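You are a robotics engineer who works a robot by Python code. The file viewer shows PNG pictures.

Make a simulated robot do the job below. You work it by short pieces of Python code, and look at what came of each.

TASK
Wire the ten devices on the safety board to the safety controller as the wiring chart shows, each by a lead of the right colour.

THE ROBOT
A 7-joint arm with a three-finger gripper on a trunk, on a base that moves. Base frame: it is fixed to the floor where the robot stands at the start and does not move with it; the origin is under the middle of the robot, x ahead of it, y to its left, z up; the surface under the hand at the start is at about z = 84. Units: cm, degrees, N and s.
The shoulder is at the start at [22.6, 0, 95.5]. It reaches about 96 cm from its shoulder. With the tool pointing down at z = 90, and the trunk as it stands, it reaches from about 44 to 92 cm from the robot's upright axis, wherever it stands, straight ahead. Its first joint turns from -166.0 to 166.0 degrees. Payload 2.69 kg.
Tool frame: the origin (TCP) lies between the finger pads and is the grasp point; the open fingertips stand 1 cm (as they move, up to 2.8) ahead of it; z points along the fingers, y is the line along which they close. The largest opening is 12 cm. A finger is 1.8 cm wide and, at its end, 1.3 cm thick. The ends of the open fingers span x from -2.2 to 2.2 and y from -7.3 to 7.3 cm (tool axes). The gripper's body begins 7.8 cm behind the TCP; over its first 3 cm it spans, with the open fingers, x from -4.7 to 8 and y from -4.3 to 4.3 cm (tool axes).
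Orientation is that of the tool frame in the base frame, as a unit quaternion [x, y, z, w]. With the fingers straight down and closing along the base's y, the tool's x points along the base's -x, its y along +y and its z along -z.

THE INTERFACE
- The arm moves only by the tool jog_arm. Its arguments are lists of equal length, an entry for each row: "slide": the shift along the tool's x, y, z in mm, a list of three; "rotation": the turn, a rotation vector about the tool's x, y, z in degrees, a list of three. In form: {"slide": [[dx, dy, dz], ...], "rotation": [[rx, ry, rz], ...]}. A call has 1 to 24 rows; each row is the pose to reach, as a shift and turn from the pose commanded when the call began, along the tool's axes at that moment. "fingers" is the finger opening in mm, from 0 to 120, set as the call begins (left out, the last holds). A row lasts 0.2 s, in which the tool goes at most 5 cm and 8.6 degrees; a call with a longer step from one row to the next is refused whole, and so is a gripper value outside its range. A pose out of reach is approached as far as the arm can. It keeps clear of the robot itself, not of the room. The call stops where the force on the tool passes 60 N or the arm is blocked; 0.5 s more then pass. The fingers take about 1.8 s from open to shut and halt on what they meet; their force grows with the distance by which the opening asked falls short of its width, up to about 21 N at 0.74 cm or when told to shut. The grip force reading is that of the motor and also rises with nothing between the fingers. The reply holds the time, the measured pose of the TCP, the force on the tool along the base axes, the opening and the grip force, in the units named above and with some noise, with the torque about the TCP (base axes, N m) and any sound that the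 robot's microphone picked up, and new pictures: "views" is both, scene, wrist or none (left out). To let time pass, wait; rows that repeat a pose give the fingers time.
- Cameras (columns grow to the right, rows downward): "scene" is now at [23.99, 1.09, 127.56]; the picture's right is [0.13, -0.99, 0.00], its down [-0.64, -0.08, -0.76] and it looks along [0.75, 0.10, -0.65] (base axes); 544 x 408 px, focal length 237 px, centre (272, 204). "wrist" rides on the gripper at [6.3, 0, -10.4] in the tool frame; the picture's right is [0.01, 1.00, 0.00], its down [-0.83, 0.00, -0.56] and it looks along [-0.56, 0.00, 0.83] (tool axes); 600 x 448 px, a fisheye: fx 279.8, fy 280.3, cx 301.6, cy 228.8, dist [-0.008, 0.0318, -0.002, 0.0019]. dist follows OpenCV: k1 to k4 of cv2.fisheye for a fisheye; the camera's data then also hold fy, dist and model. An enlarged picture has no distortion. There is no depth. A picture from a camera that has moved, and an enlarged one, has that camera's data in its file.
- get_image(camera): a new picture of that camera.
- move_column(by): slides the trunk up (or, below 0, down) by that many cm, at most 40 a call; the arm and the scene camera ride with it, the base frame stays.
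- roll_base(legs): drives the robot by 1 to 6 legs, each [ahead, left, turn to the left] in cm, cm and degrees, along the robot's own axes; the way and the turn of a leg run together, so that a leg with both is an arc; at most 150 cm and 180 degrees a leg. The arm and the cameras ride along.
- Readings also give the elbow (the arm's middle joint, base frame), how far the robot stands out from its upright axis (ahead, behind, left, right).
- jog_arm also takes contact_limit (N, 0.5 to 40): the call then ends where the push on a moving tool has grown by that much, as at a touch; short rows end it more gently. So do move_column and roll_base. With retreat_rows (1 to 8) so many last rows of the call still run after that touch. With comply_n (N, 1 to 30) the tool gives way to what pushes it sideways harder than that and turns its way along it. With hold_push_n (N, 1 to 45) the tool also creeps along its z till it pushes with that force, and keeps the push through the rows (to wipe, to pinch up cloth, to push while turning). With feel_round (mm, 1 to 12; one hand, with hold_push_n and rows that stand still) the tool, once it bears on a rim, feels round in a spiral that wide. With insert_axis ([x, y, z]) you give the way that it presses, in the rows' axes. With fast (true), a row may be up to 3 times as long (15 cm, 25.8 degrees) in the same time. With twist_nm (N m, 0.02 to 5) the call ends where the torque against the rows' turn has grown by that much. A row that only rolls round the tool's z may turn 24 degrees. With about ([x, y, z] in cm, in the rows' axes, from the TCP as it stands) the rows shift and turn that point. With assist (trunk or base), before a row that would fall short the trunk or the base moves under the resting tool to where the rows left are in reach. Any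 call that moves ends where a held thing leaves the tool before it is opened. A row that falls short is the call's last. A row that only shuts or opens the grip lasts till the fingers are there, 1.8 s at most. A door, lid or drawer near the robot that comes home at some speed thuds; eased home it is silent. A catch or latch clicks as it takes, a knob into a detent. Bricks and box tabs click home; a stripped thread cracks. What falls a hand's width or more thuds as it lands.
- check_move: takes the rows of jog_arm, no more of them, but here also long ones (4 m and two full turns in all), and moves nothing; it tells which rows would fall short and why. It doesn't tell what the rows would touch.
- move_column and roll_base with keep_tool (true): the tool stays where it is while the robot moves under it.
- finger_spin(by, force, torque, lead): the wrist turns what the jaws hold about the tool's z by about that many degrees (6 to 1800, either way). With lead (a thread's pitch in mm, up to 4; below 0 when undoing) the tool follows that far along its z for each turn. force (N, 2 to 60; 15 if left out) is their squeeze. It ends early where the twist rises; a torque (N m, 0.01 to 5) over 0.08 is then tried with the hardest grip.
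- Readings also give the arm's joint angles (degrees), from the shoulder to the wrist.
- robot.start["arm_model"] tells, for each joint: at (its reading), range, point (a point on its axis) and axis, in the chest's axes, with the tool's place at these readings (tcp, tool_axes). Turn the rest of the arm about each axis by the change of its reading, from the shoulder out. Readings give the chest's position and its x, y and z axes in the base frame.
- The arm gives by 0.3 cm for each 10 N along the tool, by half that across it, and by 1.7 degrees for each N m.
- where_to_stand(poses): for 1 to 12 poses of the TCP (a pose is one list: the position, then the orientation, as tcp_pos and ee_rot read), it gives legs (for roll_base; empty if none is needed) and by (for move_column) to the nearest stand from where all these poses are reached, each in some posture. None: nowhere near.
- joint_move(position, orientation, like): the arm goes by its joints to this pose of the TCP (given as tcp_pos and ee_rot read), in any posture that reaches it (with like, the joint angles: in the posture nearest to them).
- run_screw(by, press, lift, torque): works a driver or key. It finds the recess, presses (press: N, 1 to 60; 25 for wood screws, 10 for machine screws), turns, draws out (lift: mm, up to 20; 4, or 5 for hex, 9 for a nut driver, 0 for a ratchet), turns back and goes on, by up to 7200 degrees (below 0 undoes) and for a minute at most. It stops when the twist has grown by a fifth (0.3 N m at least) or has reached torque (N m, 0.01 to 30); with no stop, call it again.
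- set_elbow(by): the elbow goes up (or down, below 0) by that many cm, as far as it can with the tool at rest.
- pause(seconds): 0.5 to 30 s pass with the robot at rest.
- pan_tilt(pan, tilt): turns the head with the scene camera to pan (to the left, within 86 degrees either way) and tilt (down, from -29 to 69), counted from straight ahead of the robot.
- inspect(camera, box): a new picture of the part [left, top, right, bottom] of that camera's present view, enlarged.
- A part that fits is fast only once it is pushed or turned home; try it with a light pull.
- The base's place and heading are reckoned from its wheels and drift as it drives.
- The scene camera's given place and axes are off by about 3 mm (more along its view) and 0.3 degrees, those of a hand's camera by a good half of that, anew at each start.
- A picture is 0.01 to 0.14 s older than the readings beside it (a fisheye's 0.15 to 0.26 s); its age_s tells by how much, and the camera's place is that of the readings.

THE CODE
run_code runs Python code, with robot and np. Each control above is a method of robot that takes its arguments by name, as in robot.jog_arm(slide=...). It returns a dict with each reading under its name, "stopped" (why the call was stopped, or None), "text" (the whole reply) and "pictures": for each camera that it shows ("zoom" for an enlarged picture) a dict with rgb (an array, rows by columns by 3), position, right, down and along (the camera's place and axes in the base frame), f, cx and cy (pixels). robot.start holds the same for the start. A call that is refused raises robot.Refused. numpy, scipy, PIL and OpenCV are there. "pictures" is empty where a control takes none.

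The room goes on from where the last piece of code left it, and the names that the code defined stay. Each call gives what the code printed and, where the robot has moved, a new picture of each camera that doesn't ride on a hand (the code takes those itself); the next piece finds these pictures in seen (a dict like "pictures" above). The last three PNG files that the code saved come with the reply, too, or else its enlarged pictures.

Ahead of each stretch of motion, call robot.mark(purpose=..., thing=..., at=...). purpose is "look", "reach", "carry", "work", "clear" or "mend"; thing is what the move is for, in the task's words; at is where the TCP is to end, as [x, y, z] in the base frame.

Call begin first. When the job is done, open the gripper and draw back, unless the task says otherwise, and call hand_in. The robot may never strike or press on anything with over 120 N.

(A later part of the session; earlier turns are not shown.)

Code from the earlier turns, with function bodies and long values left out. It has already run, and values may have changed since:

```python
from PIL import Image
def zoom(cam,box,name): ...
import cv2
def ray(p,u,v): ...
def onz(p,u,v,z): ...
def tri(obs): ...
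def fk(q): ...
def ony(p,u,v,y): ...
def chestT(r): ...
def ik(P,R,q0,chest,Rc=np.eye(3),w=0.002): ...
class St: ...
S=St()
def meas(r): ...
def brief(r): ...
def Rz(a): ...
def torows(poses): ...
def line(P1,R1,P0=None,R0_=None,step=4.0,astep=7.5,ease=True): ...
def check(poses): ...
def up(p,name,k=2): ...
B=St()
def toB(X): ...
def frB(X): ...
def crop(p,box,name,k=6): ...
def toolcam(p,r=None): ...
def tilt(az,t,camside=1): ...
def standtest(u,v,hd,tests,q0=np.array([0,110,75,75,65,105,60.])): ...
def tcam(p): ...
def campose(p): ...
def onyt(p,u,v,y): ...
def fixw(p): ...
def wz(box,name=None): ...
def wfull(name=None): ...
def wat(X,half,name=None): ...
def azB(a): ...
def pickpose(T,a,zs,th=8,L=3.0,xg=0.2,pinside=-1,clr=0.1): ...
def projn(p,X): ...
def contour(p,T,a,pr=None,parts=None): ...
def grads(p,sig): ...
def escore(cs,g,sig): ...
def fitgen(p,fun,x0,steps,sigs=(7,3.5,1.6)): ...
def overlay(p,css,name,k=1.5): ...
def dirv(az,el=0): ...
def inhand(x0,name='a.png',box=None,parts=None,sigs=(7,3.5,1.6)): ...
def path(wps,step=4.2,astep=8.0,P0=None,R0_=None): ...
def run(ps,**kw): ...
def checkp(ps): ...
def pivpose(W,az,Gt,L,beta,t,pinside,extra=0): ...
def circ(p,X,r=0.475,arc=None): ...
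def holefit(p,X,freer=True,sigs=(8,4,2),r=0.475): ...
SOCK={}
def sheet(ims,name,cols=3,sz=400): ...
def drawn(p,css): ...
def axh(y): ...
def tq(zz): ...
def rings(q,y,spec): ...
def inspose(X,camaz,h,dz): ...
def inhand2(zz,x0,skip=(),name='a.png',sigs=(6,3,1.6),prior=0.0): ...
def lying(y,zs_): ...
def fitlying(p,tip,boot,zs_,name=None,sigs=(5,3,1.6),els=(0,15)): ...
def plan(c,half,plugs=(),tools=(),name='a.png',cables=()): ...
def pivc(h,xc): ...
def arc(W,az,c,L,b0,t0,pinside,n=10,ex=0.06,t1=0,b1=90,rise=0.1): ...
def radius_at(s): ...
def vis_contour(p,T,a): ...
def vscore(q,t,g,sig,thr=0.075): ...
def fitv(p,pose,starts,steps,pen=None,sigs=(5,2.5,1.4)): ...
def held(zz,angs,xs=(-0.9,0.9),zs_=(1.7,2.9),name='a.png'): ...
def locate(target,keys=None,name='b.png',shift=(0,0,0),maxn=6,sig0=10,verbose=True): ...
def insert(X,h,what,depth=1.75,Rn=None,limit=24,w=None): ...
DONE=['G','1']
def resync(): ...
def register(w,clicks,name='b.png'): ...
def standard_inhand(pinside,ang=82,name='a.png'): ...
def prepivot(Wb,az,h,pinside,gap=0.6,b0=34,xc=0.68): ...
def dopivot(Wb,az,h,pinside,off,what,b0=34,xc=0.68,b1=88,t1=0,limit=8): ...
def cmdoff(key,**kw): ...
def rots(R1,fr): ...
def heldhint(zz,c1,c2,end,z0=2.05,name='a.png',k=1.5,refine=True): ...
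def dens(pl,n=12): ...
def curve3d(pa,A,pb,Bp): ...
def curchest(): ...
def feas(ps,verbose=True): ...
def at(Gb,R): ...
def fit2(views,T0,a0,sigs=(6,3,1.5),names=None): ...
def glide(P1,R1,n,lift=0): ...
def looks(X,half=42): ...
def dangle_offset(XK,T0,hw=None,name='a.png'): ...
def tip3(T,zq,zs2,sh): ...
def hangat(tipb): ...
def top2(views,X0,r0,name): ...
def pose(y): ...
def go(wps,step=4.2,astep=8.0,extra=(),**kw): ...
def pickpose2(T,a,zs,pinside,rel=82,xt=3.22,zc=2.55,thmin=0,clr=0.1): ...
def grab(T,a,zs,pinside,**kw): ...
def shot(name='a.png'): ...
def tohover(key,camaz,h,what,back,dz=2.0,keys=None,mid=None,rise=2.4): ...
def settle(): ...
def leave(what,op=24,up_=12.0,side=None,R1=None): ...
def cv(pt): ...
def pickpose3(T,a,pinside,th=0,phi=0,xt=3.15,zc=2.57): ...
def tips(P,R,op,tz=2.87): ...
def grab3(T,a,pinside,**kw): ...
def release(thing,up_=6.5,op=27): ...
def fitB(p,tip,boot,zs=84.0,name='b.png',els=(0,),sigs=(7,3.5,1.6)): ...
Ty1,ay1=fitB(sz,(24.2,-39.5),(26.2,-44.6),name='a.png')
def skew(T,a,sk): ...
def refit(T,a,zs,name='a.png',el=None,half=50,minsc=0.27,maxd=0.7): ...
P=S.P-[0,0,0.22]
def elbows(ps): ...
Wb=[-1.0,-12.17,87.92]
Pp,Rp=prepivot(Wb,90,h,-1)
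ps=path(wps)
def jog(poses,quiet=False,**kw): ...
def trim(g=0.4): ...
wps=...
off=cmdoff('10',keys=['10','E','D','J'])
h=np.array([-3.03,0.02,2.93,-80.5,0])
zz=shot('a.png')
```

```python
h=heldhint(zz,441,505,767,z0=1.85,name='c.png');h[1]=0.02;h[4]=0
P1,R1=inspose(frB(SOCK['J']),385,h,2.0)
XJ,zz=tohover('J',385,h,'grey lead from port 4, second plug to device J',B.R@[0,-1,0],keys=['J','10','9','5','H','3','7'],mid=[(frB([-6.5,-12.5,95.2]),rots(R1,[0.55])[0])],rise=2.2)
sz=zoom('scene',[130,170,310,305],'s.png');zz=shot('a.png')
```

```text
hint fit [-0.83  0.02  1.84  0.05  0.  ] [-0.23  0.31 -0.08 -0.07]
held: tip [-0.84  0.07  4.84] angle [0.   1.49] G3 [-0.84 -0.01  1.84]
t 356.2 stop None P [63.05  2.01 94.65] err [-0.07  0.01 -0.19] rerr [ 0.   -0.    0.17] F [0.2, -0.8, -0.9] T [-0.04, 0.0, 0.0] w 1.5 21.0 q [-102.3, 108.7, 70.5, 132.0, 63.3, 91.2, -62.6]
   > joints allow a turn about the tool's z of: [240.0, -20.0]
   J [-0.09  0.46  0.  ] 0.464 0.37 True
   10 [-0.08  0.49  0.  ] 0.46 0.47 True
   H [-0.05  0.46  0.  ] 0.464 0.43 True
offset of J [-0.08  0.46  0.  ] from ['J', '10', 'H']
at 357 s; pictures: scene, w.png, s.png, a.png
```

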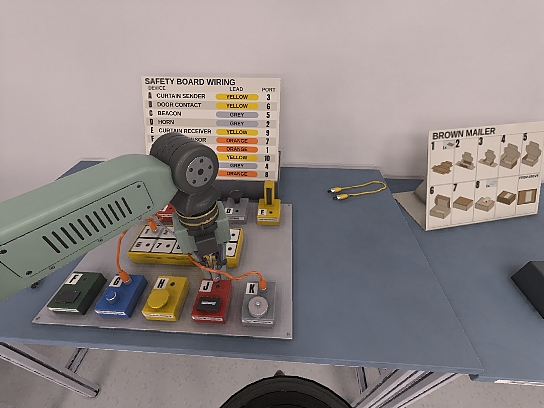

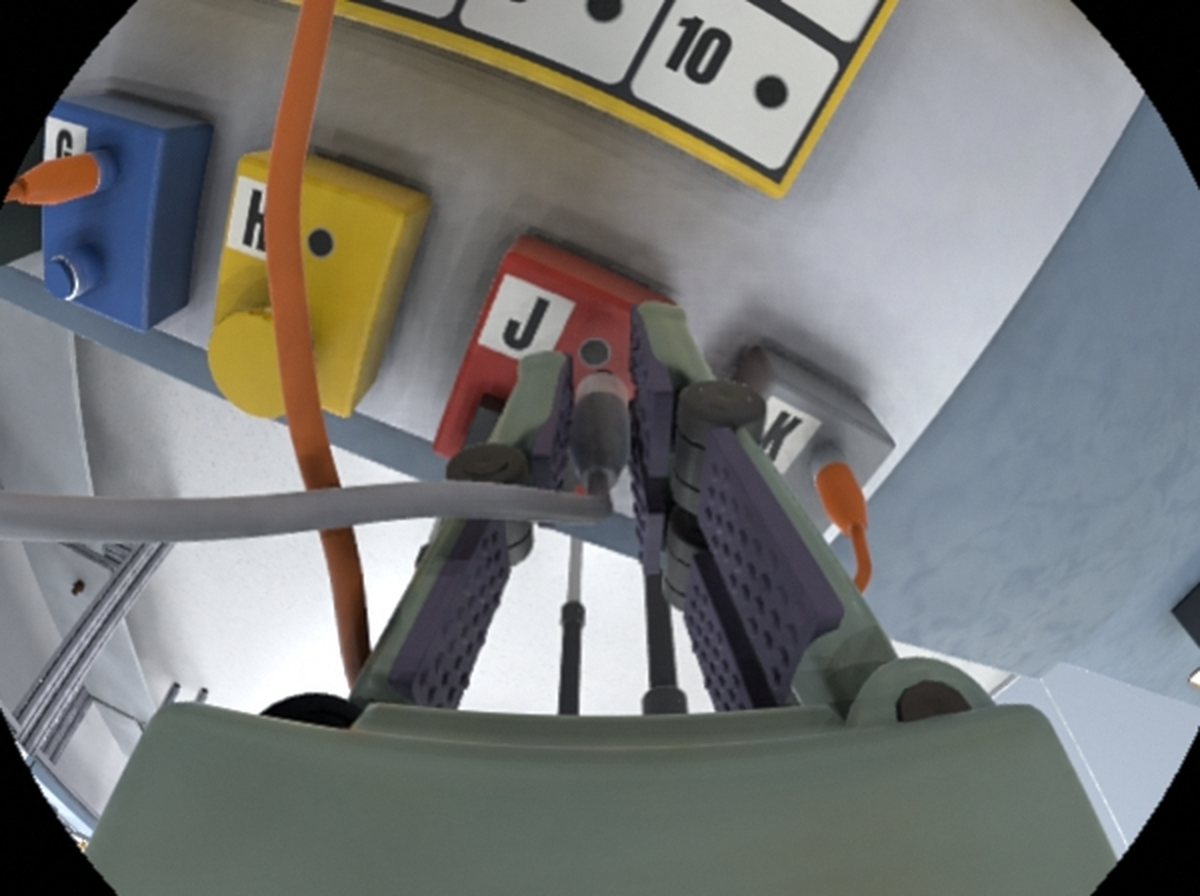

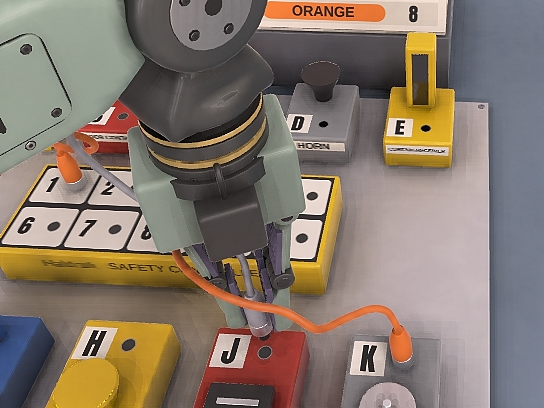

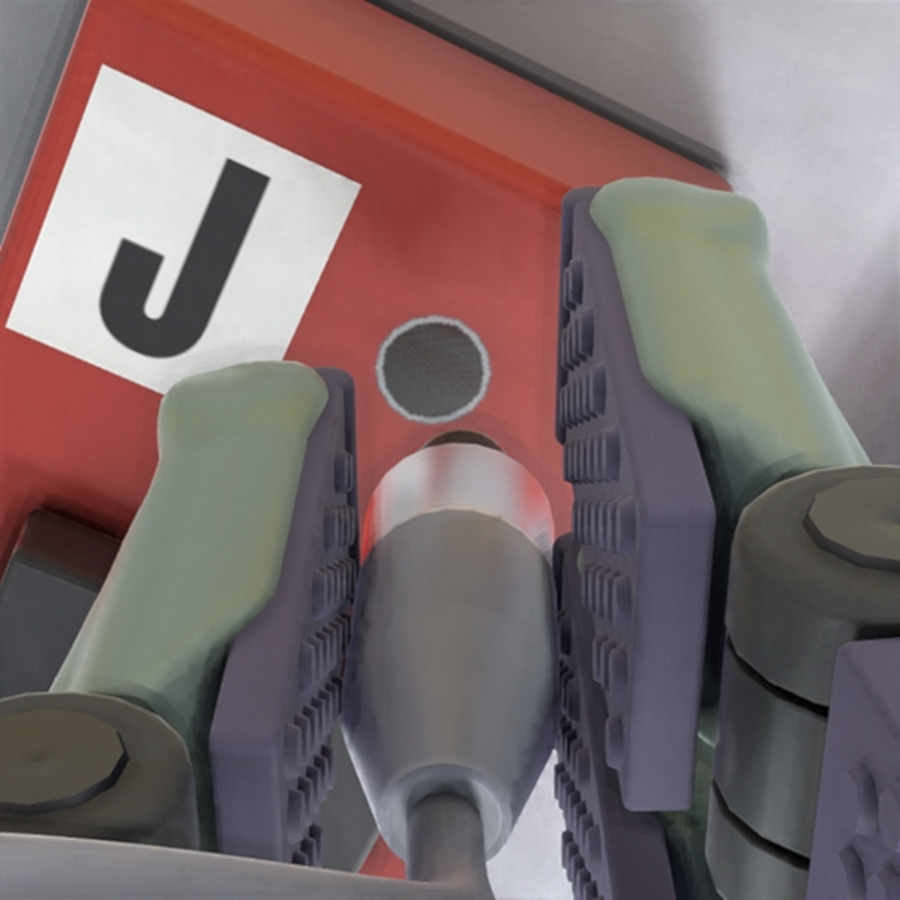

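```python
h=heldhint(zz,443,507,764,z0=1.85,name='c.png')
r,snap=insert(XJ,h,'grey lead from port 4, into device J',Rn=inspose(XJ,385,h,0)[1],depth=1.95,limit=28)
settle();brief(S.last);w=wfull('w.png');sz=zoom('scene',[130,170,310,305],'s.png')
```

```text
hint fit [-0.84  0.02  1.86 -0.53  0.  ] [ 0.16 -0.22  0.06  0.05]
held: tip [-0.87  0.06  4.81] angle [-0.91  1.36] G3 [-0.82 -0.01  1.81]
hole minus tip [-0.06  0.29 -2.  ]
t 359.2 stop None P [63.1   2.15 91.52] err [ 0.03 -0.02  0.63] rerr [-0.2  -0.1   0.05] F [-1.1, -0.4, 15.8] T [-0.03, 0.07, 0.02] w 1.5 20.7 q [-102.0, 107.6, 75.1, 134.9, 68.6, 88.3, -64.1]
   > joints allow a turn about the tool's z of: [240.0, -30.0]
   > heard: snap
depth 1.32 SNAP
t 359.7 stop None P [63.1   2.15 91.52] err [ 0.03 -0.02  0.63] rerr [-0.2  -0.1   0.05] F [-0.8, 0.0, 15.7] T [-0.02, 0.1, 0.01] w 1.5 20.8 q [-102.0, 107.6, 75.1, 134.9, 68.6, 88.3, -64.1]
   > mean force: [-0.75, 0.2, 15.59]
at 360 s; pictures: scene, c.png, w.png, s.png
```

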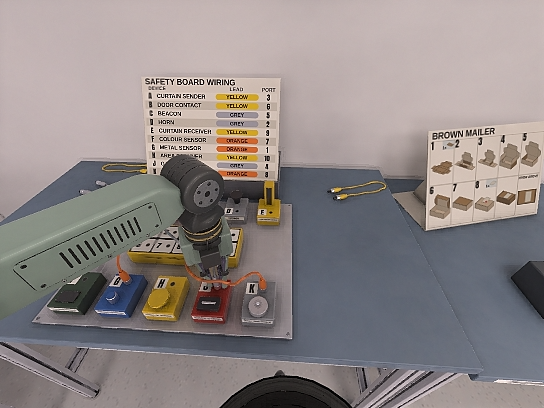

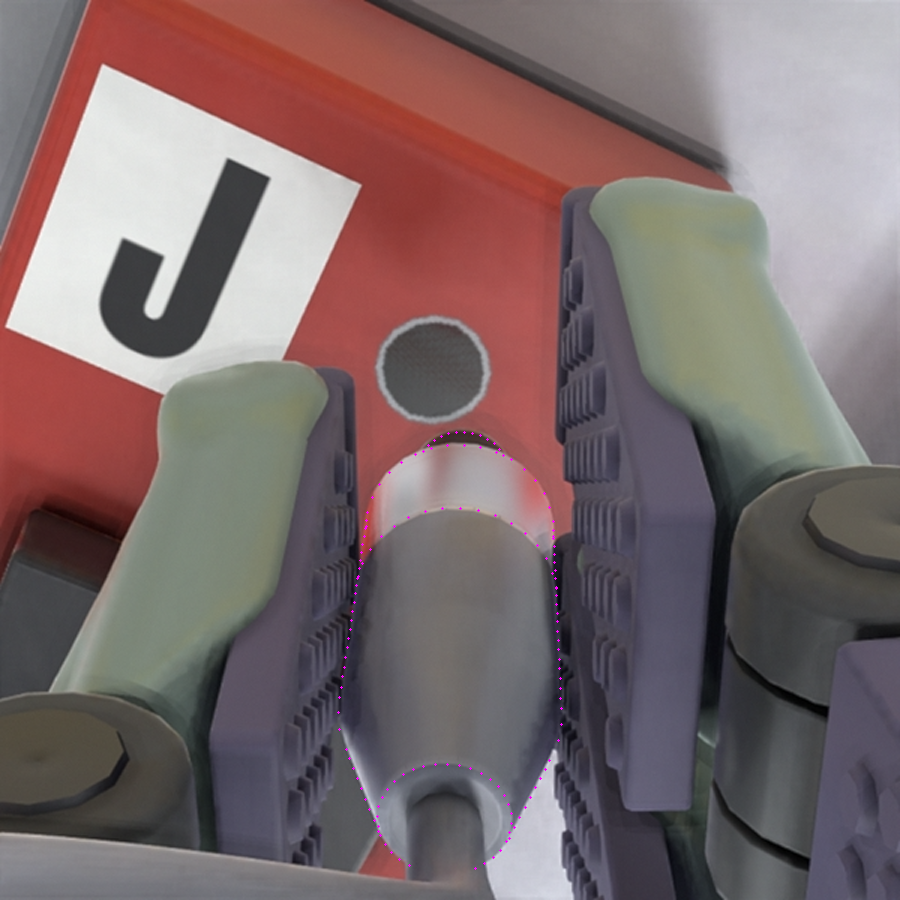

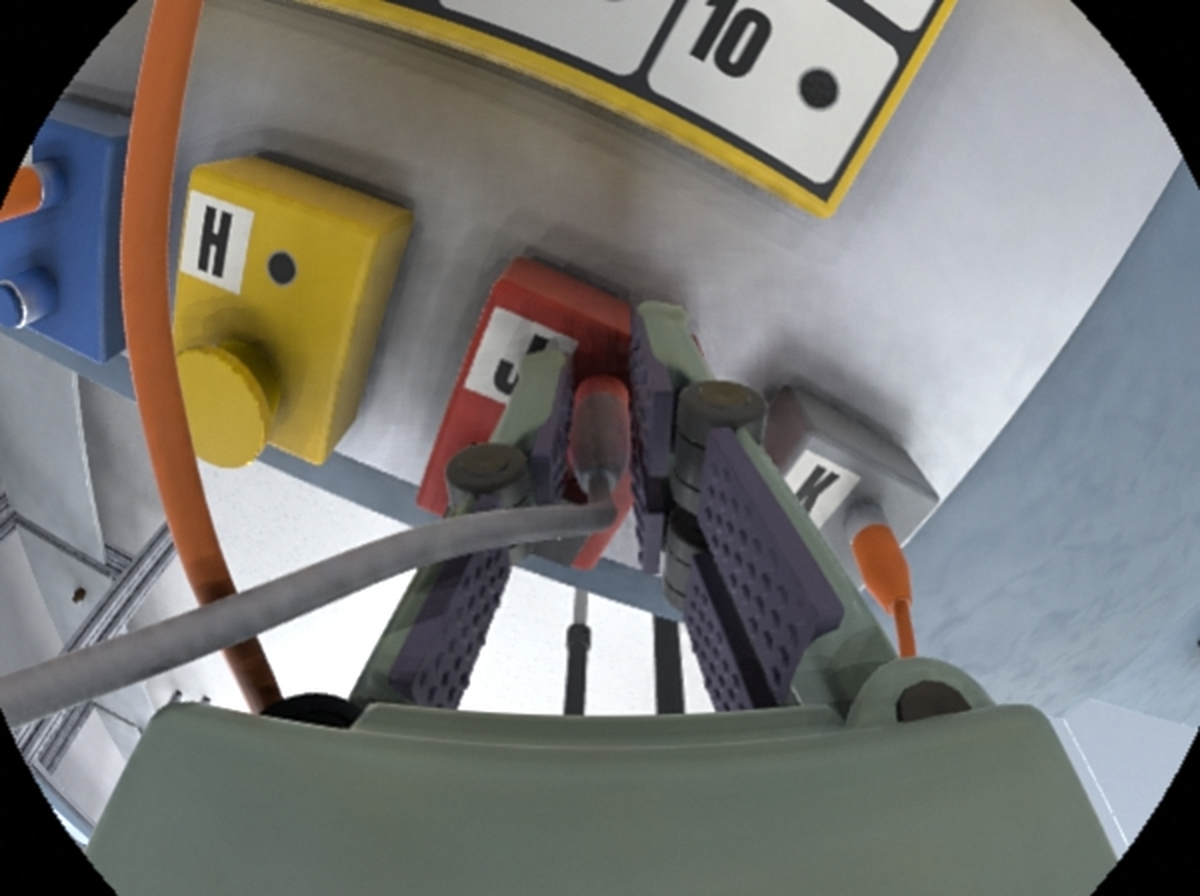

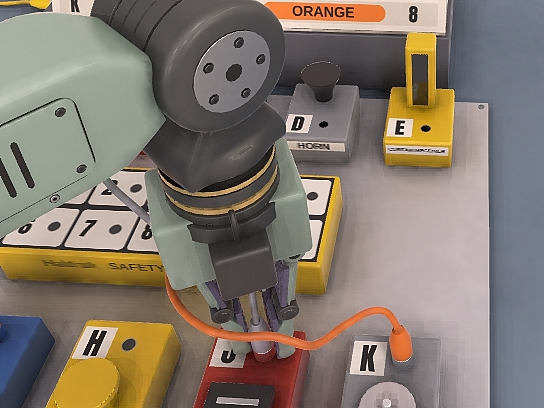

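```python
DONE.append('J')
release('grey lead at J',13,24)
P0=S.P.copy();xb=B.R@dirv(25)
wps=[(P0+[0,0,1.2]-0.3*xb,tilt(390,0,1)),(P0+[0,0,4.5]-0.8*xb,tilt(410,0,1)),(P0+[0,0,11.0]+B.R@[0,-0.5,0],tilt(410,-3,1))]
r=go(wps,step=3.5,contact_limit=5)
settle();w=wfull('w.png');sz=zoom('scene',[110,170,310,320],'s.png')
```

```text
t 365.5 stop None P [ 62.89   1.78 102.58] err [-0.09  0.11  0.01] rerr [-0.08 -0.44  0.22] F [-0.2, -0.1, 0.3] T [0.0, 0.0, 0.01] w 2.4 0.1 q [-101.6, 111.0, 58.9, 127.1, 57.5, 99.3, -88.5]
   > joints allow a turn about the tool's z of: [270.0, 0.0]
at 366 s; pictures: scene, w.png, s.png
```

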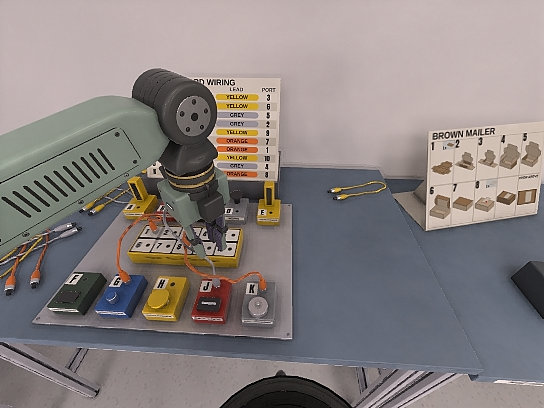

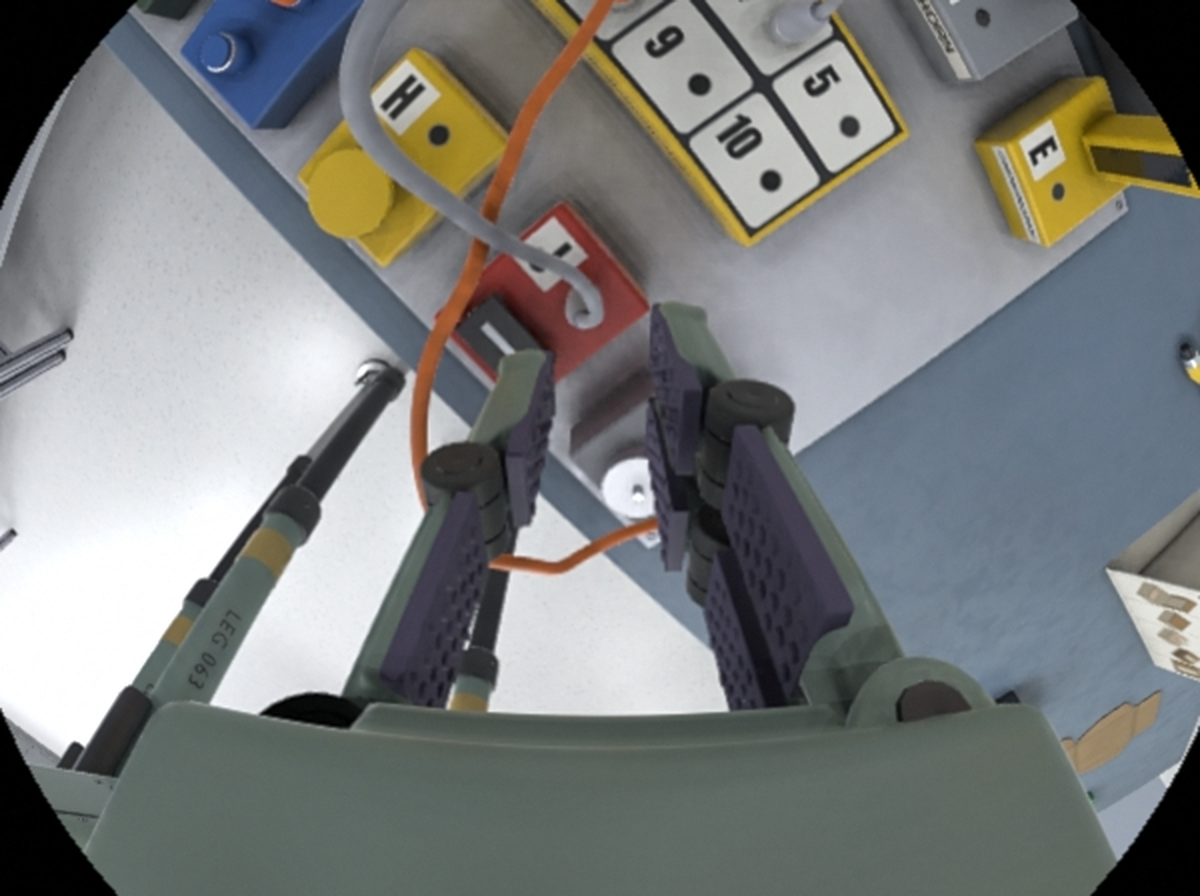

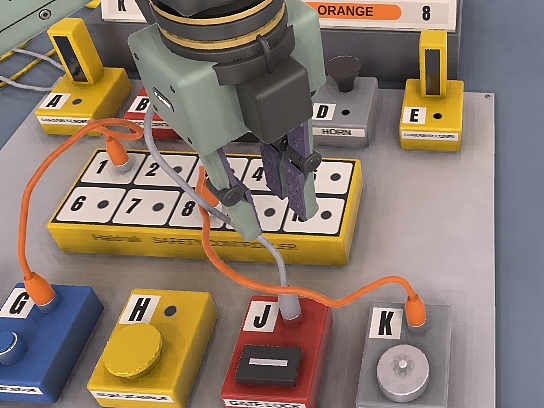

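```python
trim()
P,R=pickpose2(Ty1,ay1,84.0,-1,zc=2.45,xt=3.15)
wps=[(frB([-3,-16.5,103.5]),tilt(385,-3,1)),(frB([14,-33,99]),tilt(320,0,1)),(P+[0,0,3.0],R)]
robot.mark(purpose='reach',thing='yellow lead for E-9, first plug',at=P.tolist())
r=go(wps,extra=[(P,R)],fingers=25)
settle();w=wfull('w.png');Ty1,ay1=refit(Ty1,ay1,84.0,el=0)
```

```text
pick: tilt 7.5 finger clearance 0.1 tip in tool [-3.14 -0.    2.86]
t 369.8 stop None P [ 92.92 -37.95  90.23] err [-0.08  0.15  0.07] rerr [ 0.15 -0.21  0.07] F [0.8, 0.9, -0.1] T [-0.02, 0.04, 0.01] w 2.45 0.0 q [-2.0, 99.5, 92.7, 32.3, 87.1, 102.8, 34.9]
   > joints allow a turn about the tool's z of: [130.0, -200.0]
refit tip [ 23.9  -39.71  84.75] az 111.2 el 0 score 0.384 moved [-0.28  0.19  0.01]
at 370 s; pictures: scene, w.png, a.png
```

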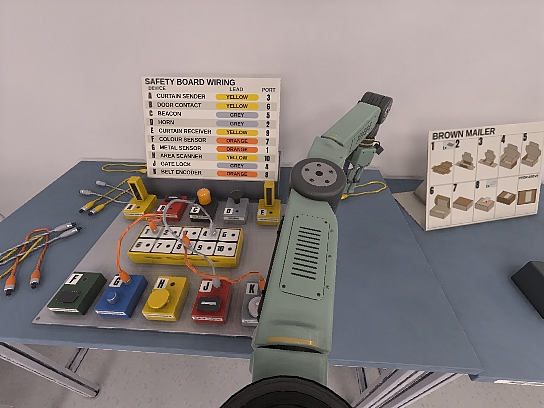

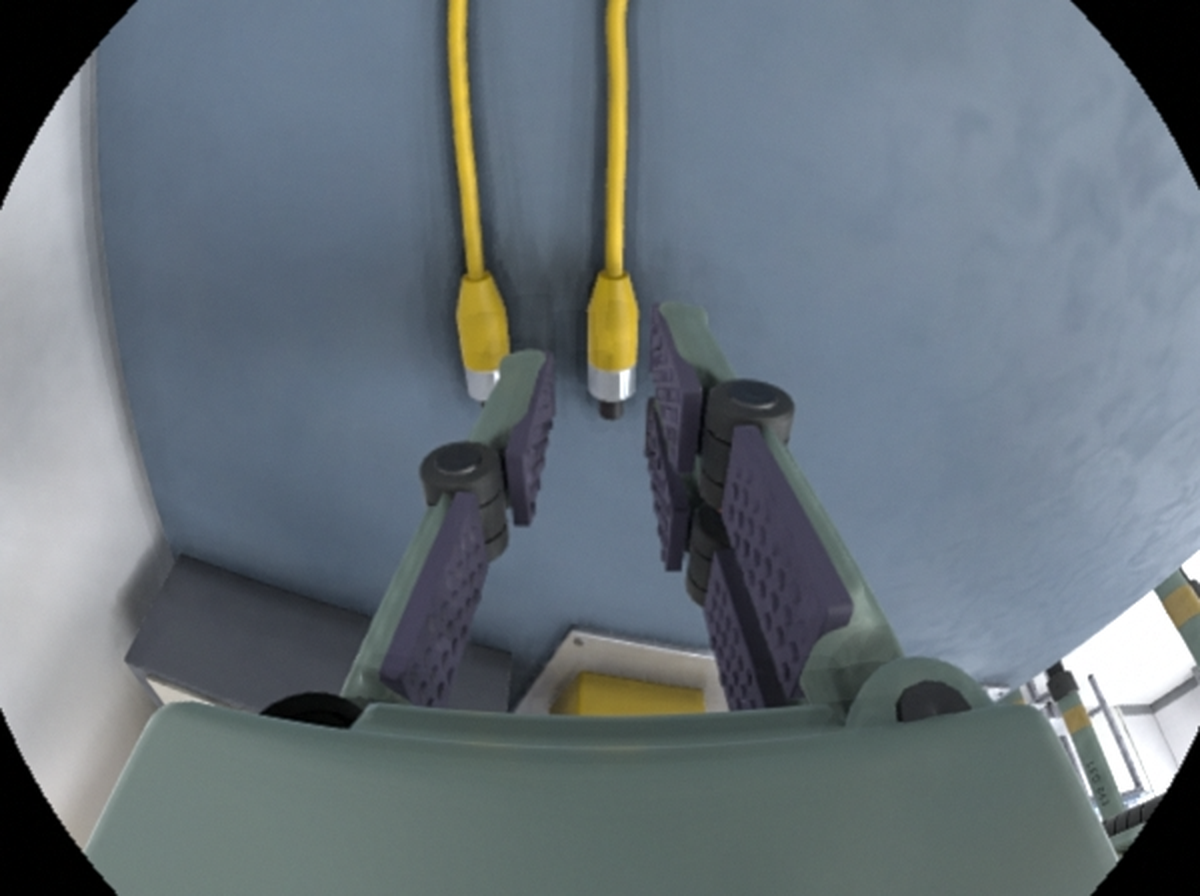

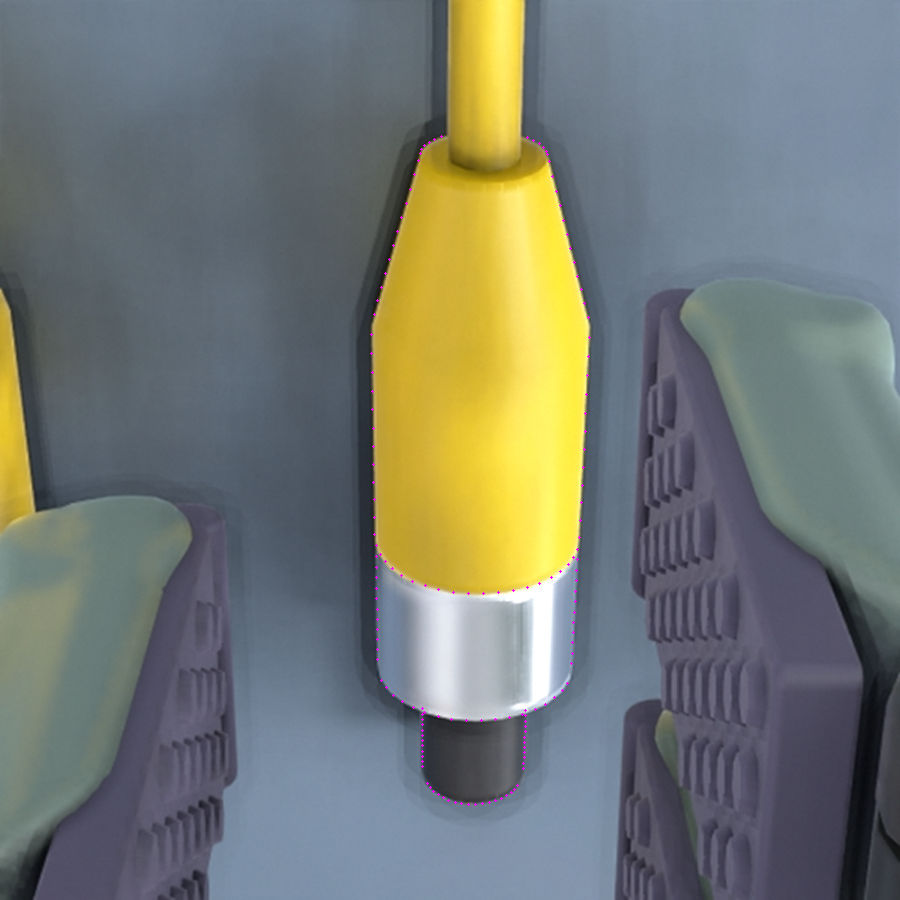

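```python
def grab(T,a,zs,pinside,**kw):
    e=meas(S.last)[0]-S.P
    P,R=pickpose2(T,a,zs,pinside,**kw);Pc=P-0.6*e
    ps=line(Pc+[0,0,0.9],R,step=2.2);r=jog(ps,quiet=True)
    r=jog([(Pc+[0,0,0.4],R),(Pc,R)],contact_limit=4,quiet=True)
    if r['stopped']:
        if np.linalg.norm(S.P-P)>0.3: raise RuntimeError('touch')
        Pc=S.P+[0,0,0.05]
    r=jog([(Pc,R)],fingers=12,quiet=True);print('grip',r['grip_width'],r['finger_force'],'z err',meas(r)[0][2]-P[2])
    if r['finger_force']<3: raise RuntimeError('missed')
    at_=R.T@a;return np.r_[R.T@(T-P),np.degrees(np.arctan2(at_[0],at_[2])),0]
h=grab(Ty1,ay1,84.0,-1,zc=2.45,xt=3.15)
Wb=[11.7,-22.05,87.15];azw=96
Pp,Rp=prepivot(Wb,azw,h,-1);print(toB(Pp))
Ra,=rots(Rp,[0.15])
wps=[(S.P+[0,0,2.0]+B.R@[-1.5,1.5,0],Ra),(frB([13.5,-28.5,91.0]),rots(Rp,[0.8])[0]),(Pp,Rp)]
print(elbows(path(wps)))
robot.mark(purpose='carry',thing='yellow lead for E-9, first plug',at=Pp.tolist())
r=go(wps)
settle();h,zz=standard_inhand(-1,name='a.png');off=cmdoff('E',keys=['E','D','5','10']);w=wfull('w.png');sz=zoom('scene',[240,150,400,270],'s.png')
```

```text
pick: tilt 8.0 finger clearance 0.1 tip in tool [-3.14  0.    2.89]
grip 1.51 6.4 z err 0.11106858541147346
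[ 11.95 -24.41  90.79]
[-17.92   4.81 100.97]
t 374.6 stop None P [ 83.02 -17.19  90.88] err [-0.08  0.04  0.09] rerr [ 0.31 -0.45  0.29] F [-0.3, -0.5, -0.6] T [0.04, 0.0, 0.02] w 1.51 5.6 q [-61.6, 84.6, 72.6, 98.2, 75.7, 88.7, 41.9]
   > joints allow a turn about the tool's z of: [130.0, -230.0]
held: tip [-3.14  0.01  3.18] angle [-83.     0.17] G3 [-0.16  0.    2.81] score 0.851
   E [0.07 0.03 0.  ] 0.463 0.45 True
offset of E [0.07 0.03 0.  ] from ['E']
commanded offset [-0.14  0.12 -0.14]
at 375 s; pictures: scene, b.png, w.png, s.png
```

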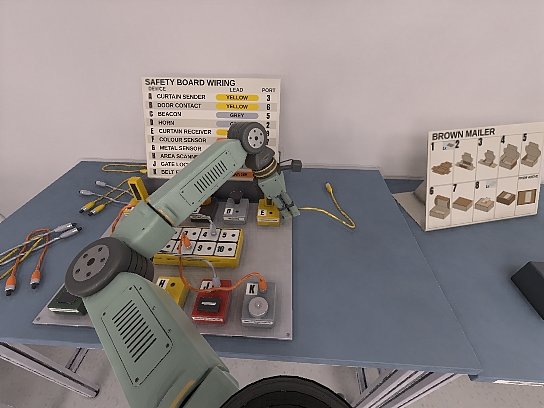

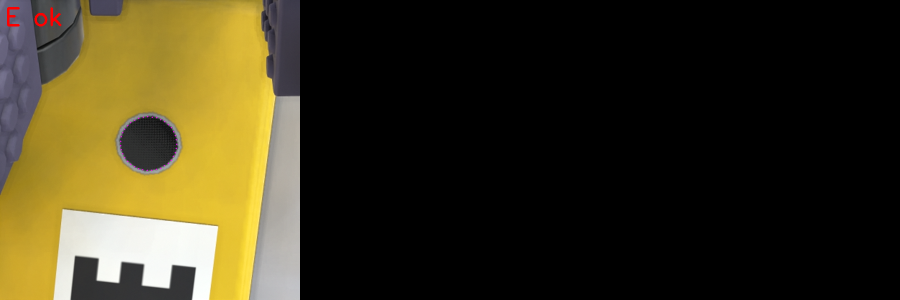

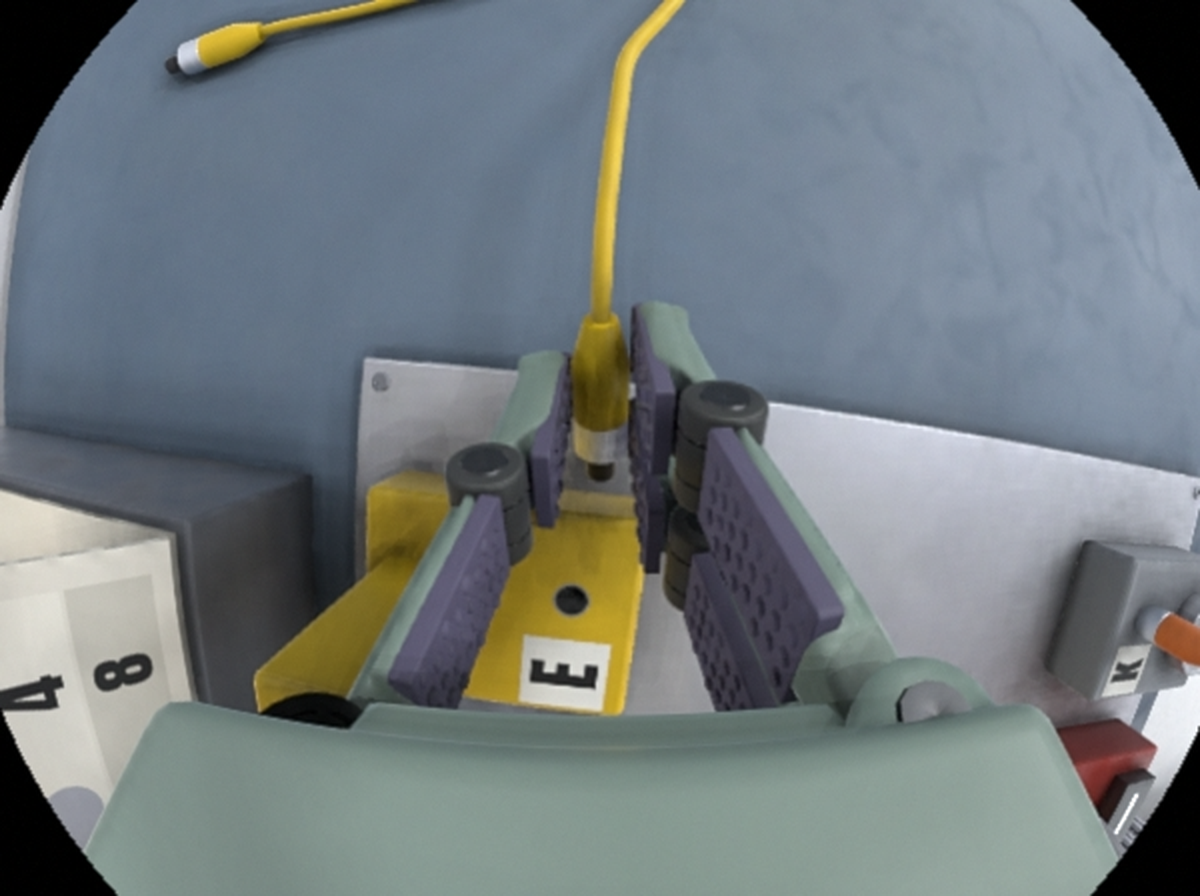

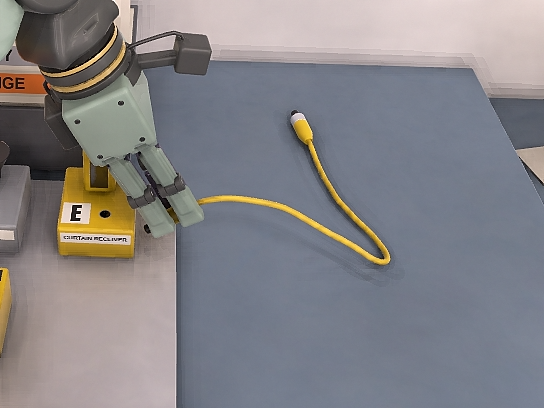

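```python
h,zz=standard_inhand(-1,name='a.png')
z=wz([220,205,350,335]);im=np.array(Image.fromarray(z['rgb']).resize((900,900),Image.BICUBIC))
o=np.array([0.07,0.03,0])
def seg(im,p,a_,b_,col=(255,0,0),k=1.5):
    pts=projn(p,np.array([frB(np.array(a_)*(1-t)+np.array(b_)*t) for t in np.linspace(0,1,30)]))*k
    for q in pts: cv2.circle(im,(int(q[0]),int(q[1])),1,col,-1)
seg(im,z,o+[10.5,-22.05,88],o+[18.9,-22.05,88]);seg(im,z,o+[10.5,-22.05,84.5],o+[18.9,-22.05,84.5]);seg(im,z,o+[10.5,-22.05,88],o+[10.5,-15.5,88])
Image.fromarray(im).save('c.png')
print('post top corner',toB(tri([(w,257/2,675/2),(sz,83,140)])[0]) , toB(onz(w,257/2,675/2,96.3)), toB(onz(w,395/2,556/2,88)))
```

```text
held: tip [-3.14  0.01  3.17] angle [-83.13   0.15] G3 [-0.16  0.    2.81] score 0.855
post top corner [ 21.41 -16.62  89.84] [ 17.23 -20.86  96.3 ] [ 17.83 -20.16  88.  ]
at 375 s; pictures: a.png, c.png
```

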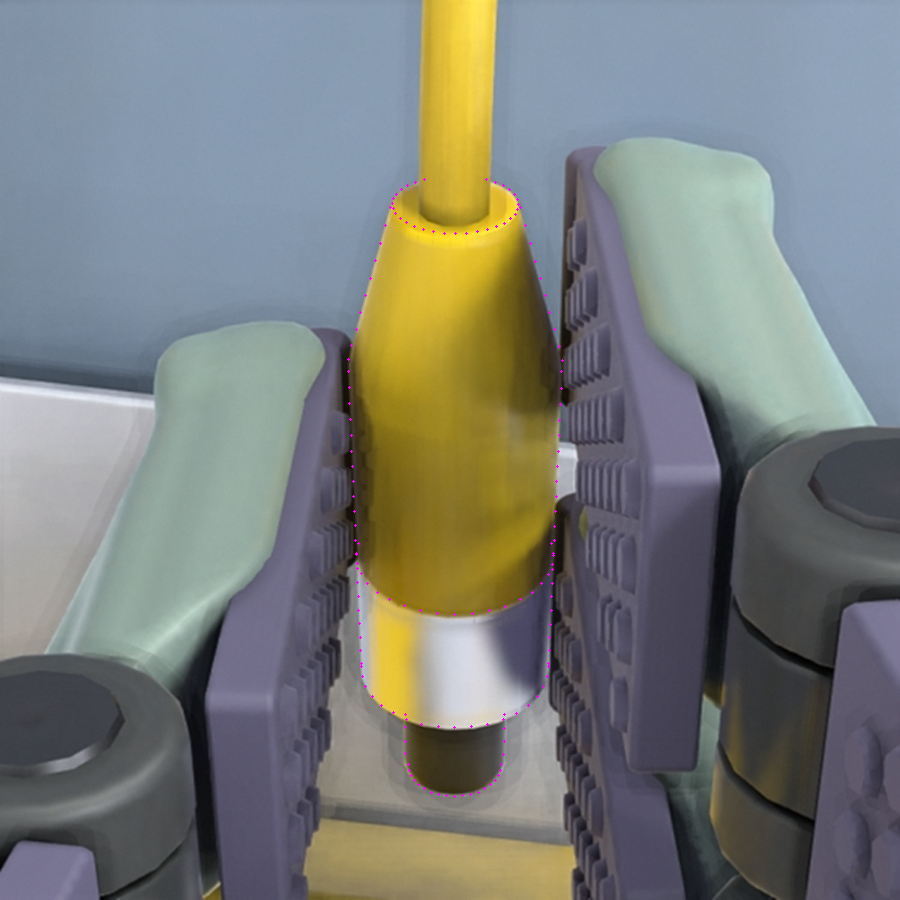

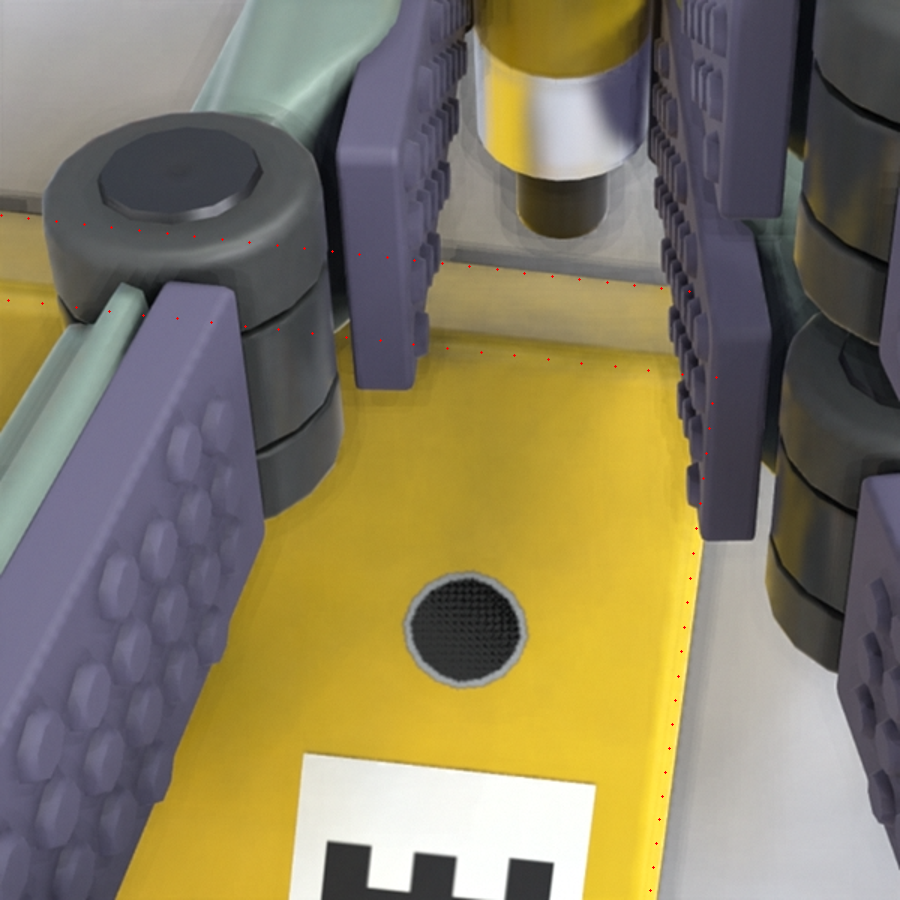

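```python
h=np.array([-3.08,0.01,3.03,-82.7,0])
r=dopivot([11.7,-22.1,87.15],azw,h,-1,off,'yellow lead for E-9, first plug',b1=85)
settle();zz=shot('a.png');w=wfull('w.png')
```

```text
t 377.7 stop None P [ 82.95 -16.04  92.16] err [-0.11 -0.05 -0.05] rerr [ 0.07 -0.41 -0.03] F [-0.8, -1.2, -0.7] T [-0.01, -0.01, 0.01] w 1.47 6.7 q [-53.6, 98.1, 79.3, 96.7, 80.9, 99.3, 35.2]
   > joints allow a turn about the tool's z of: [130.0, -210.0]
at 378 s; pictures: scene, a.png, w.png
```

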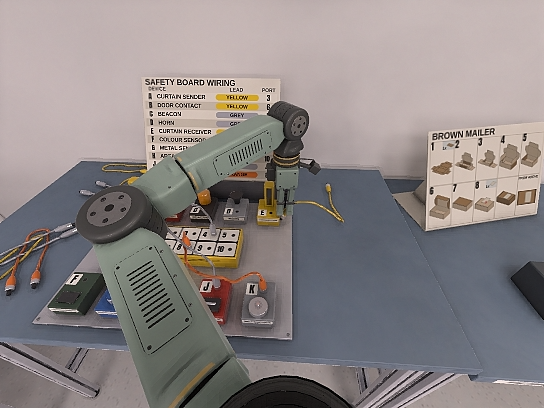

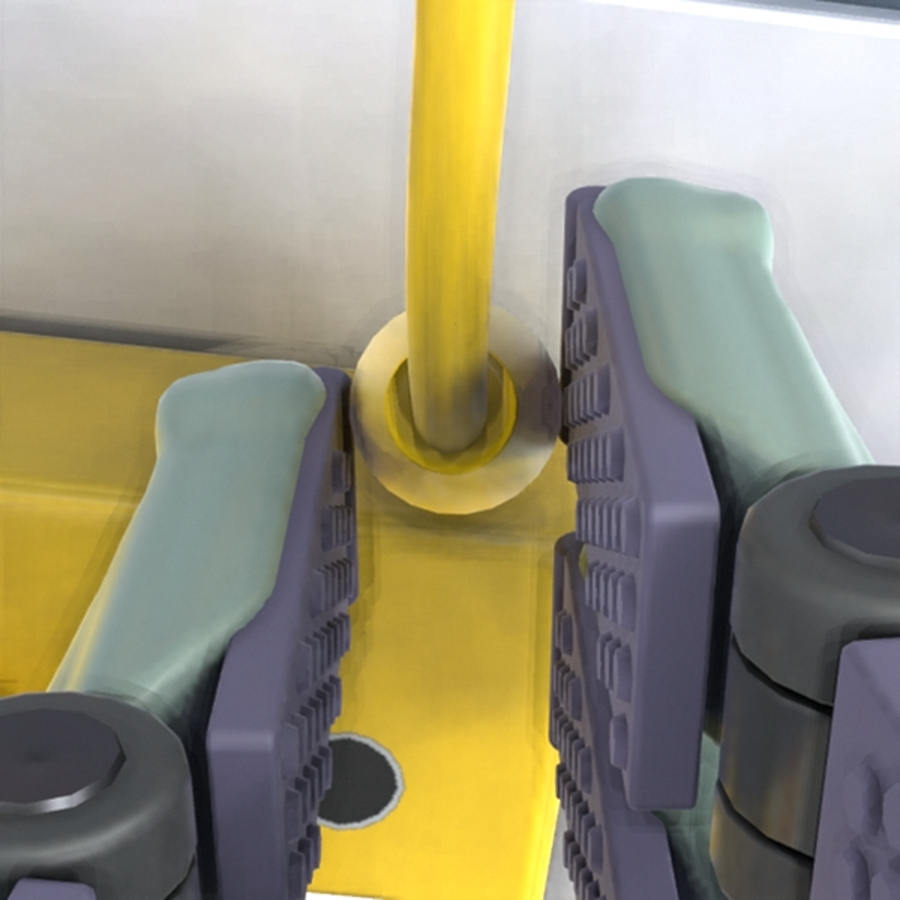

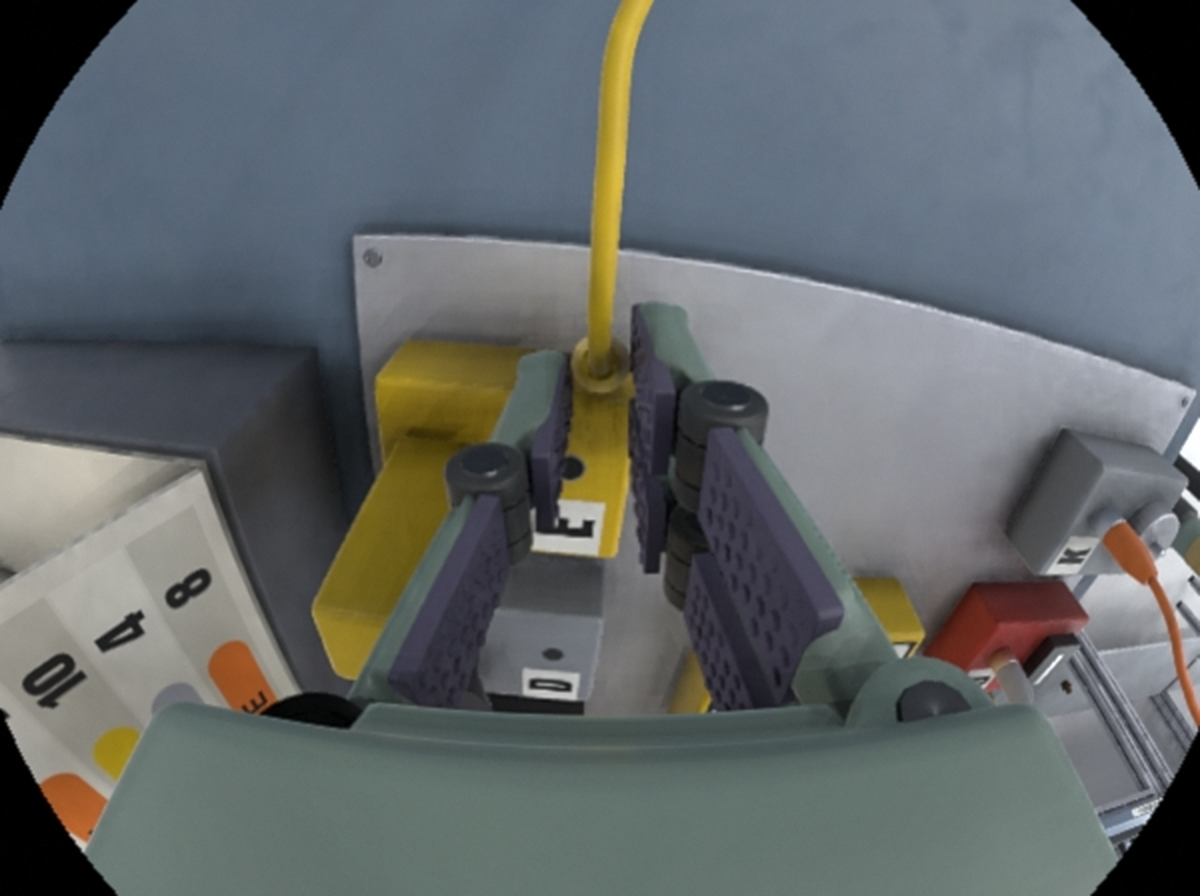

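```python
q=tq(zz);print(q['f'],q['position'])
for (cx,cy,rp,r_) in[(456,409,103,.75),(452,408,65,.42)]:
    o,d=ray(q,cx/1.5,cy/1.5);dist=r_*q['f']*1.5/rp;print(o+d*dist,np.degrees(np.arctan2(d[0],d[2])))
sz=zoom('scene',[268,192,308,222],'s.png')
for pt in ([0,0,2.87],[0,0,0]): print(projn(sz,np.array([S.P+S.R@pt])))
print('wall in tool',S.R.T@(frB([11.7,-22.05,87.15])-meas(S.last)[0]), S.R.T@(frB([11.7,-22.05,88])-meas(S.last)[0]))
```

```text
1318.6 [  6.48   0.   -10.3 ]
[0.59 0.   2.84] -24.14784409348265
[ 1.26 -0.02  1.36] -24.120257440083034
[[213.5  274.09]]
[[217.97 171.3 ]]
wall in tool [-1.15 -0.22  5.03] [-1.15 -0.22  4.18]
at 378 s; pictures: s.png
```

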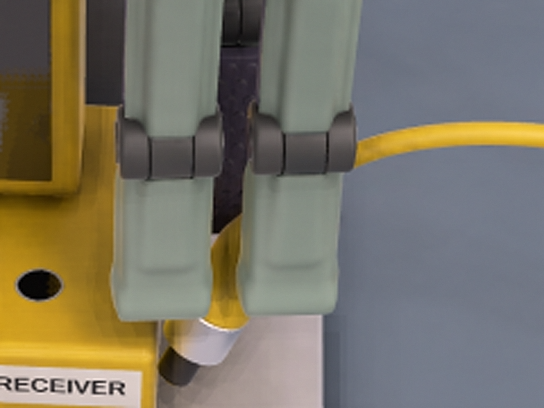

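```python
Pm,Rm=meas(S.last)
def onplane(p,u,v):
    o,d=ray(p,u,v);n=Rm[:,1];t=((Pm-o)@n)/(d@n);return Rm.T@(o+t*d-Pm)
for n,pt in[('tip',(174,378)),('collar end',(195,350)),('collar top',(212,318)),('cable',(360,153))]: print(n,onplane(sz,*pt))
for n,pt,y_ in[('tipL',(118,318),2.05),('tipR',(335,314),2.05)]:
    o,d=ray(sz,*pt);nn=Rm[:,1];t=((Pm+y_*nn-o)@nn)/(d@nn);print(n,Rm.T@(o+t*d-Pm))
def pose(y):
    a_=axh([0,0,0,y[2],0]);return Pm+Rm@np.array([y[0],0,y[1]]),Rm@a_
for zt in(5.6,6.0,6.4):
    y=[6.48-(zt+10.3)*np.tan(np.radians(24.14)),zt,-24.1];print(y)
    T_,a_=pose(y);overlay(sz,[contour(sz,T_,a_)],'abc'[[5.6,6.0,6.4].index(zt)]+'.png')
```

```text
tip [-0.79  0.    5.85]
collar end [-0.35  0.    5.02]
collar top [-0.01 -0.    4.08]
cable [ 2.88  0.   -0.48]
tipL [-2.18  2.05  2.01]
tipR [2.28 2.05 2.1 ]
[np.float64(-0.6457393023062474), 5.6, -24.1]
[np.float64(-0.825003184125273), 6.0, -24.1]
[np.float64(-1.0042670659442994), 6.4, -24.1]
at 378 s; pictures: a.png, b.png, c.png
```

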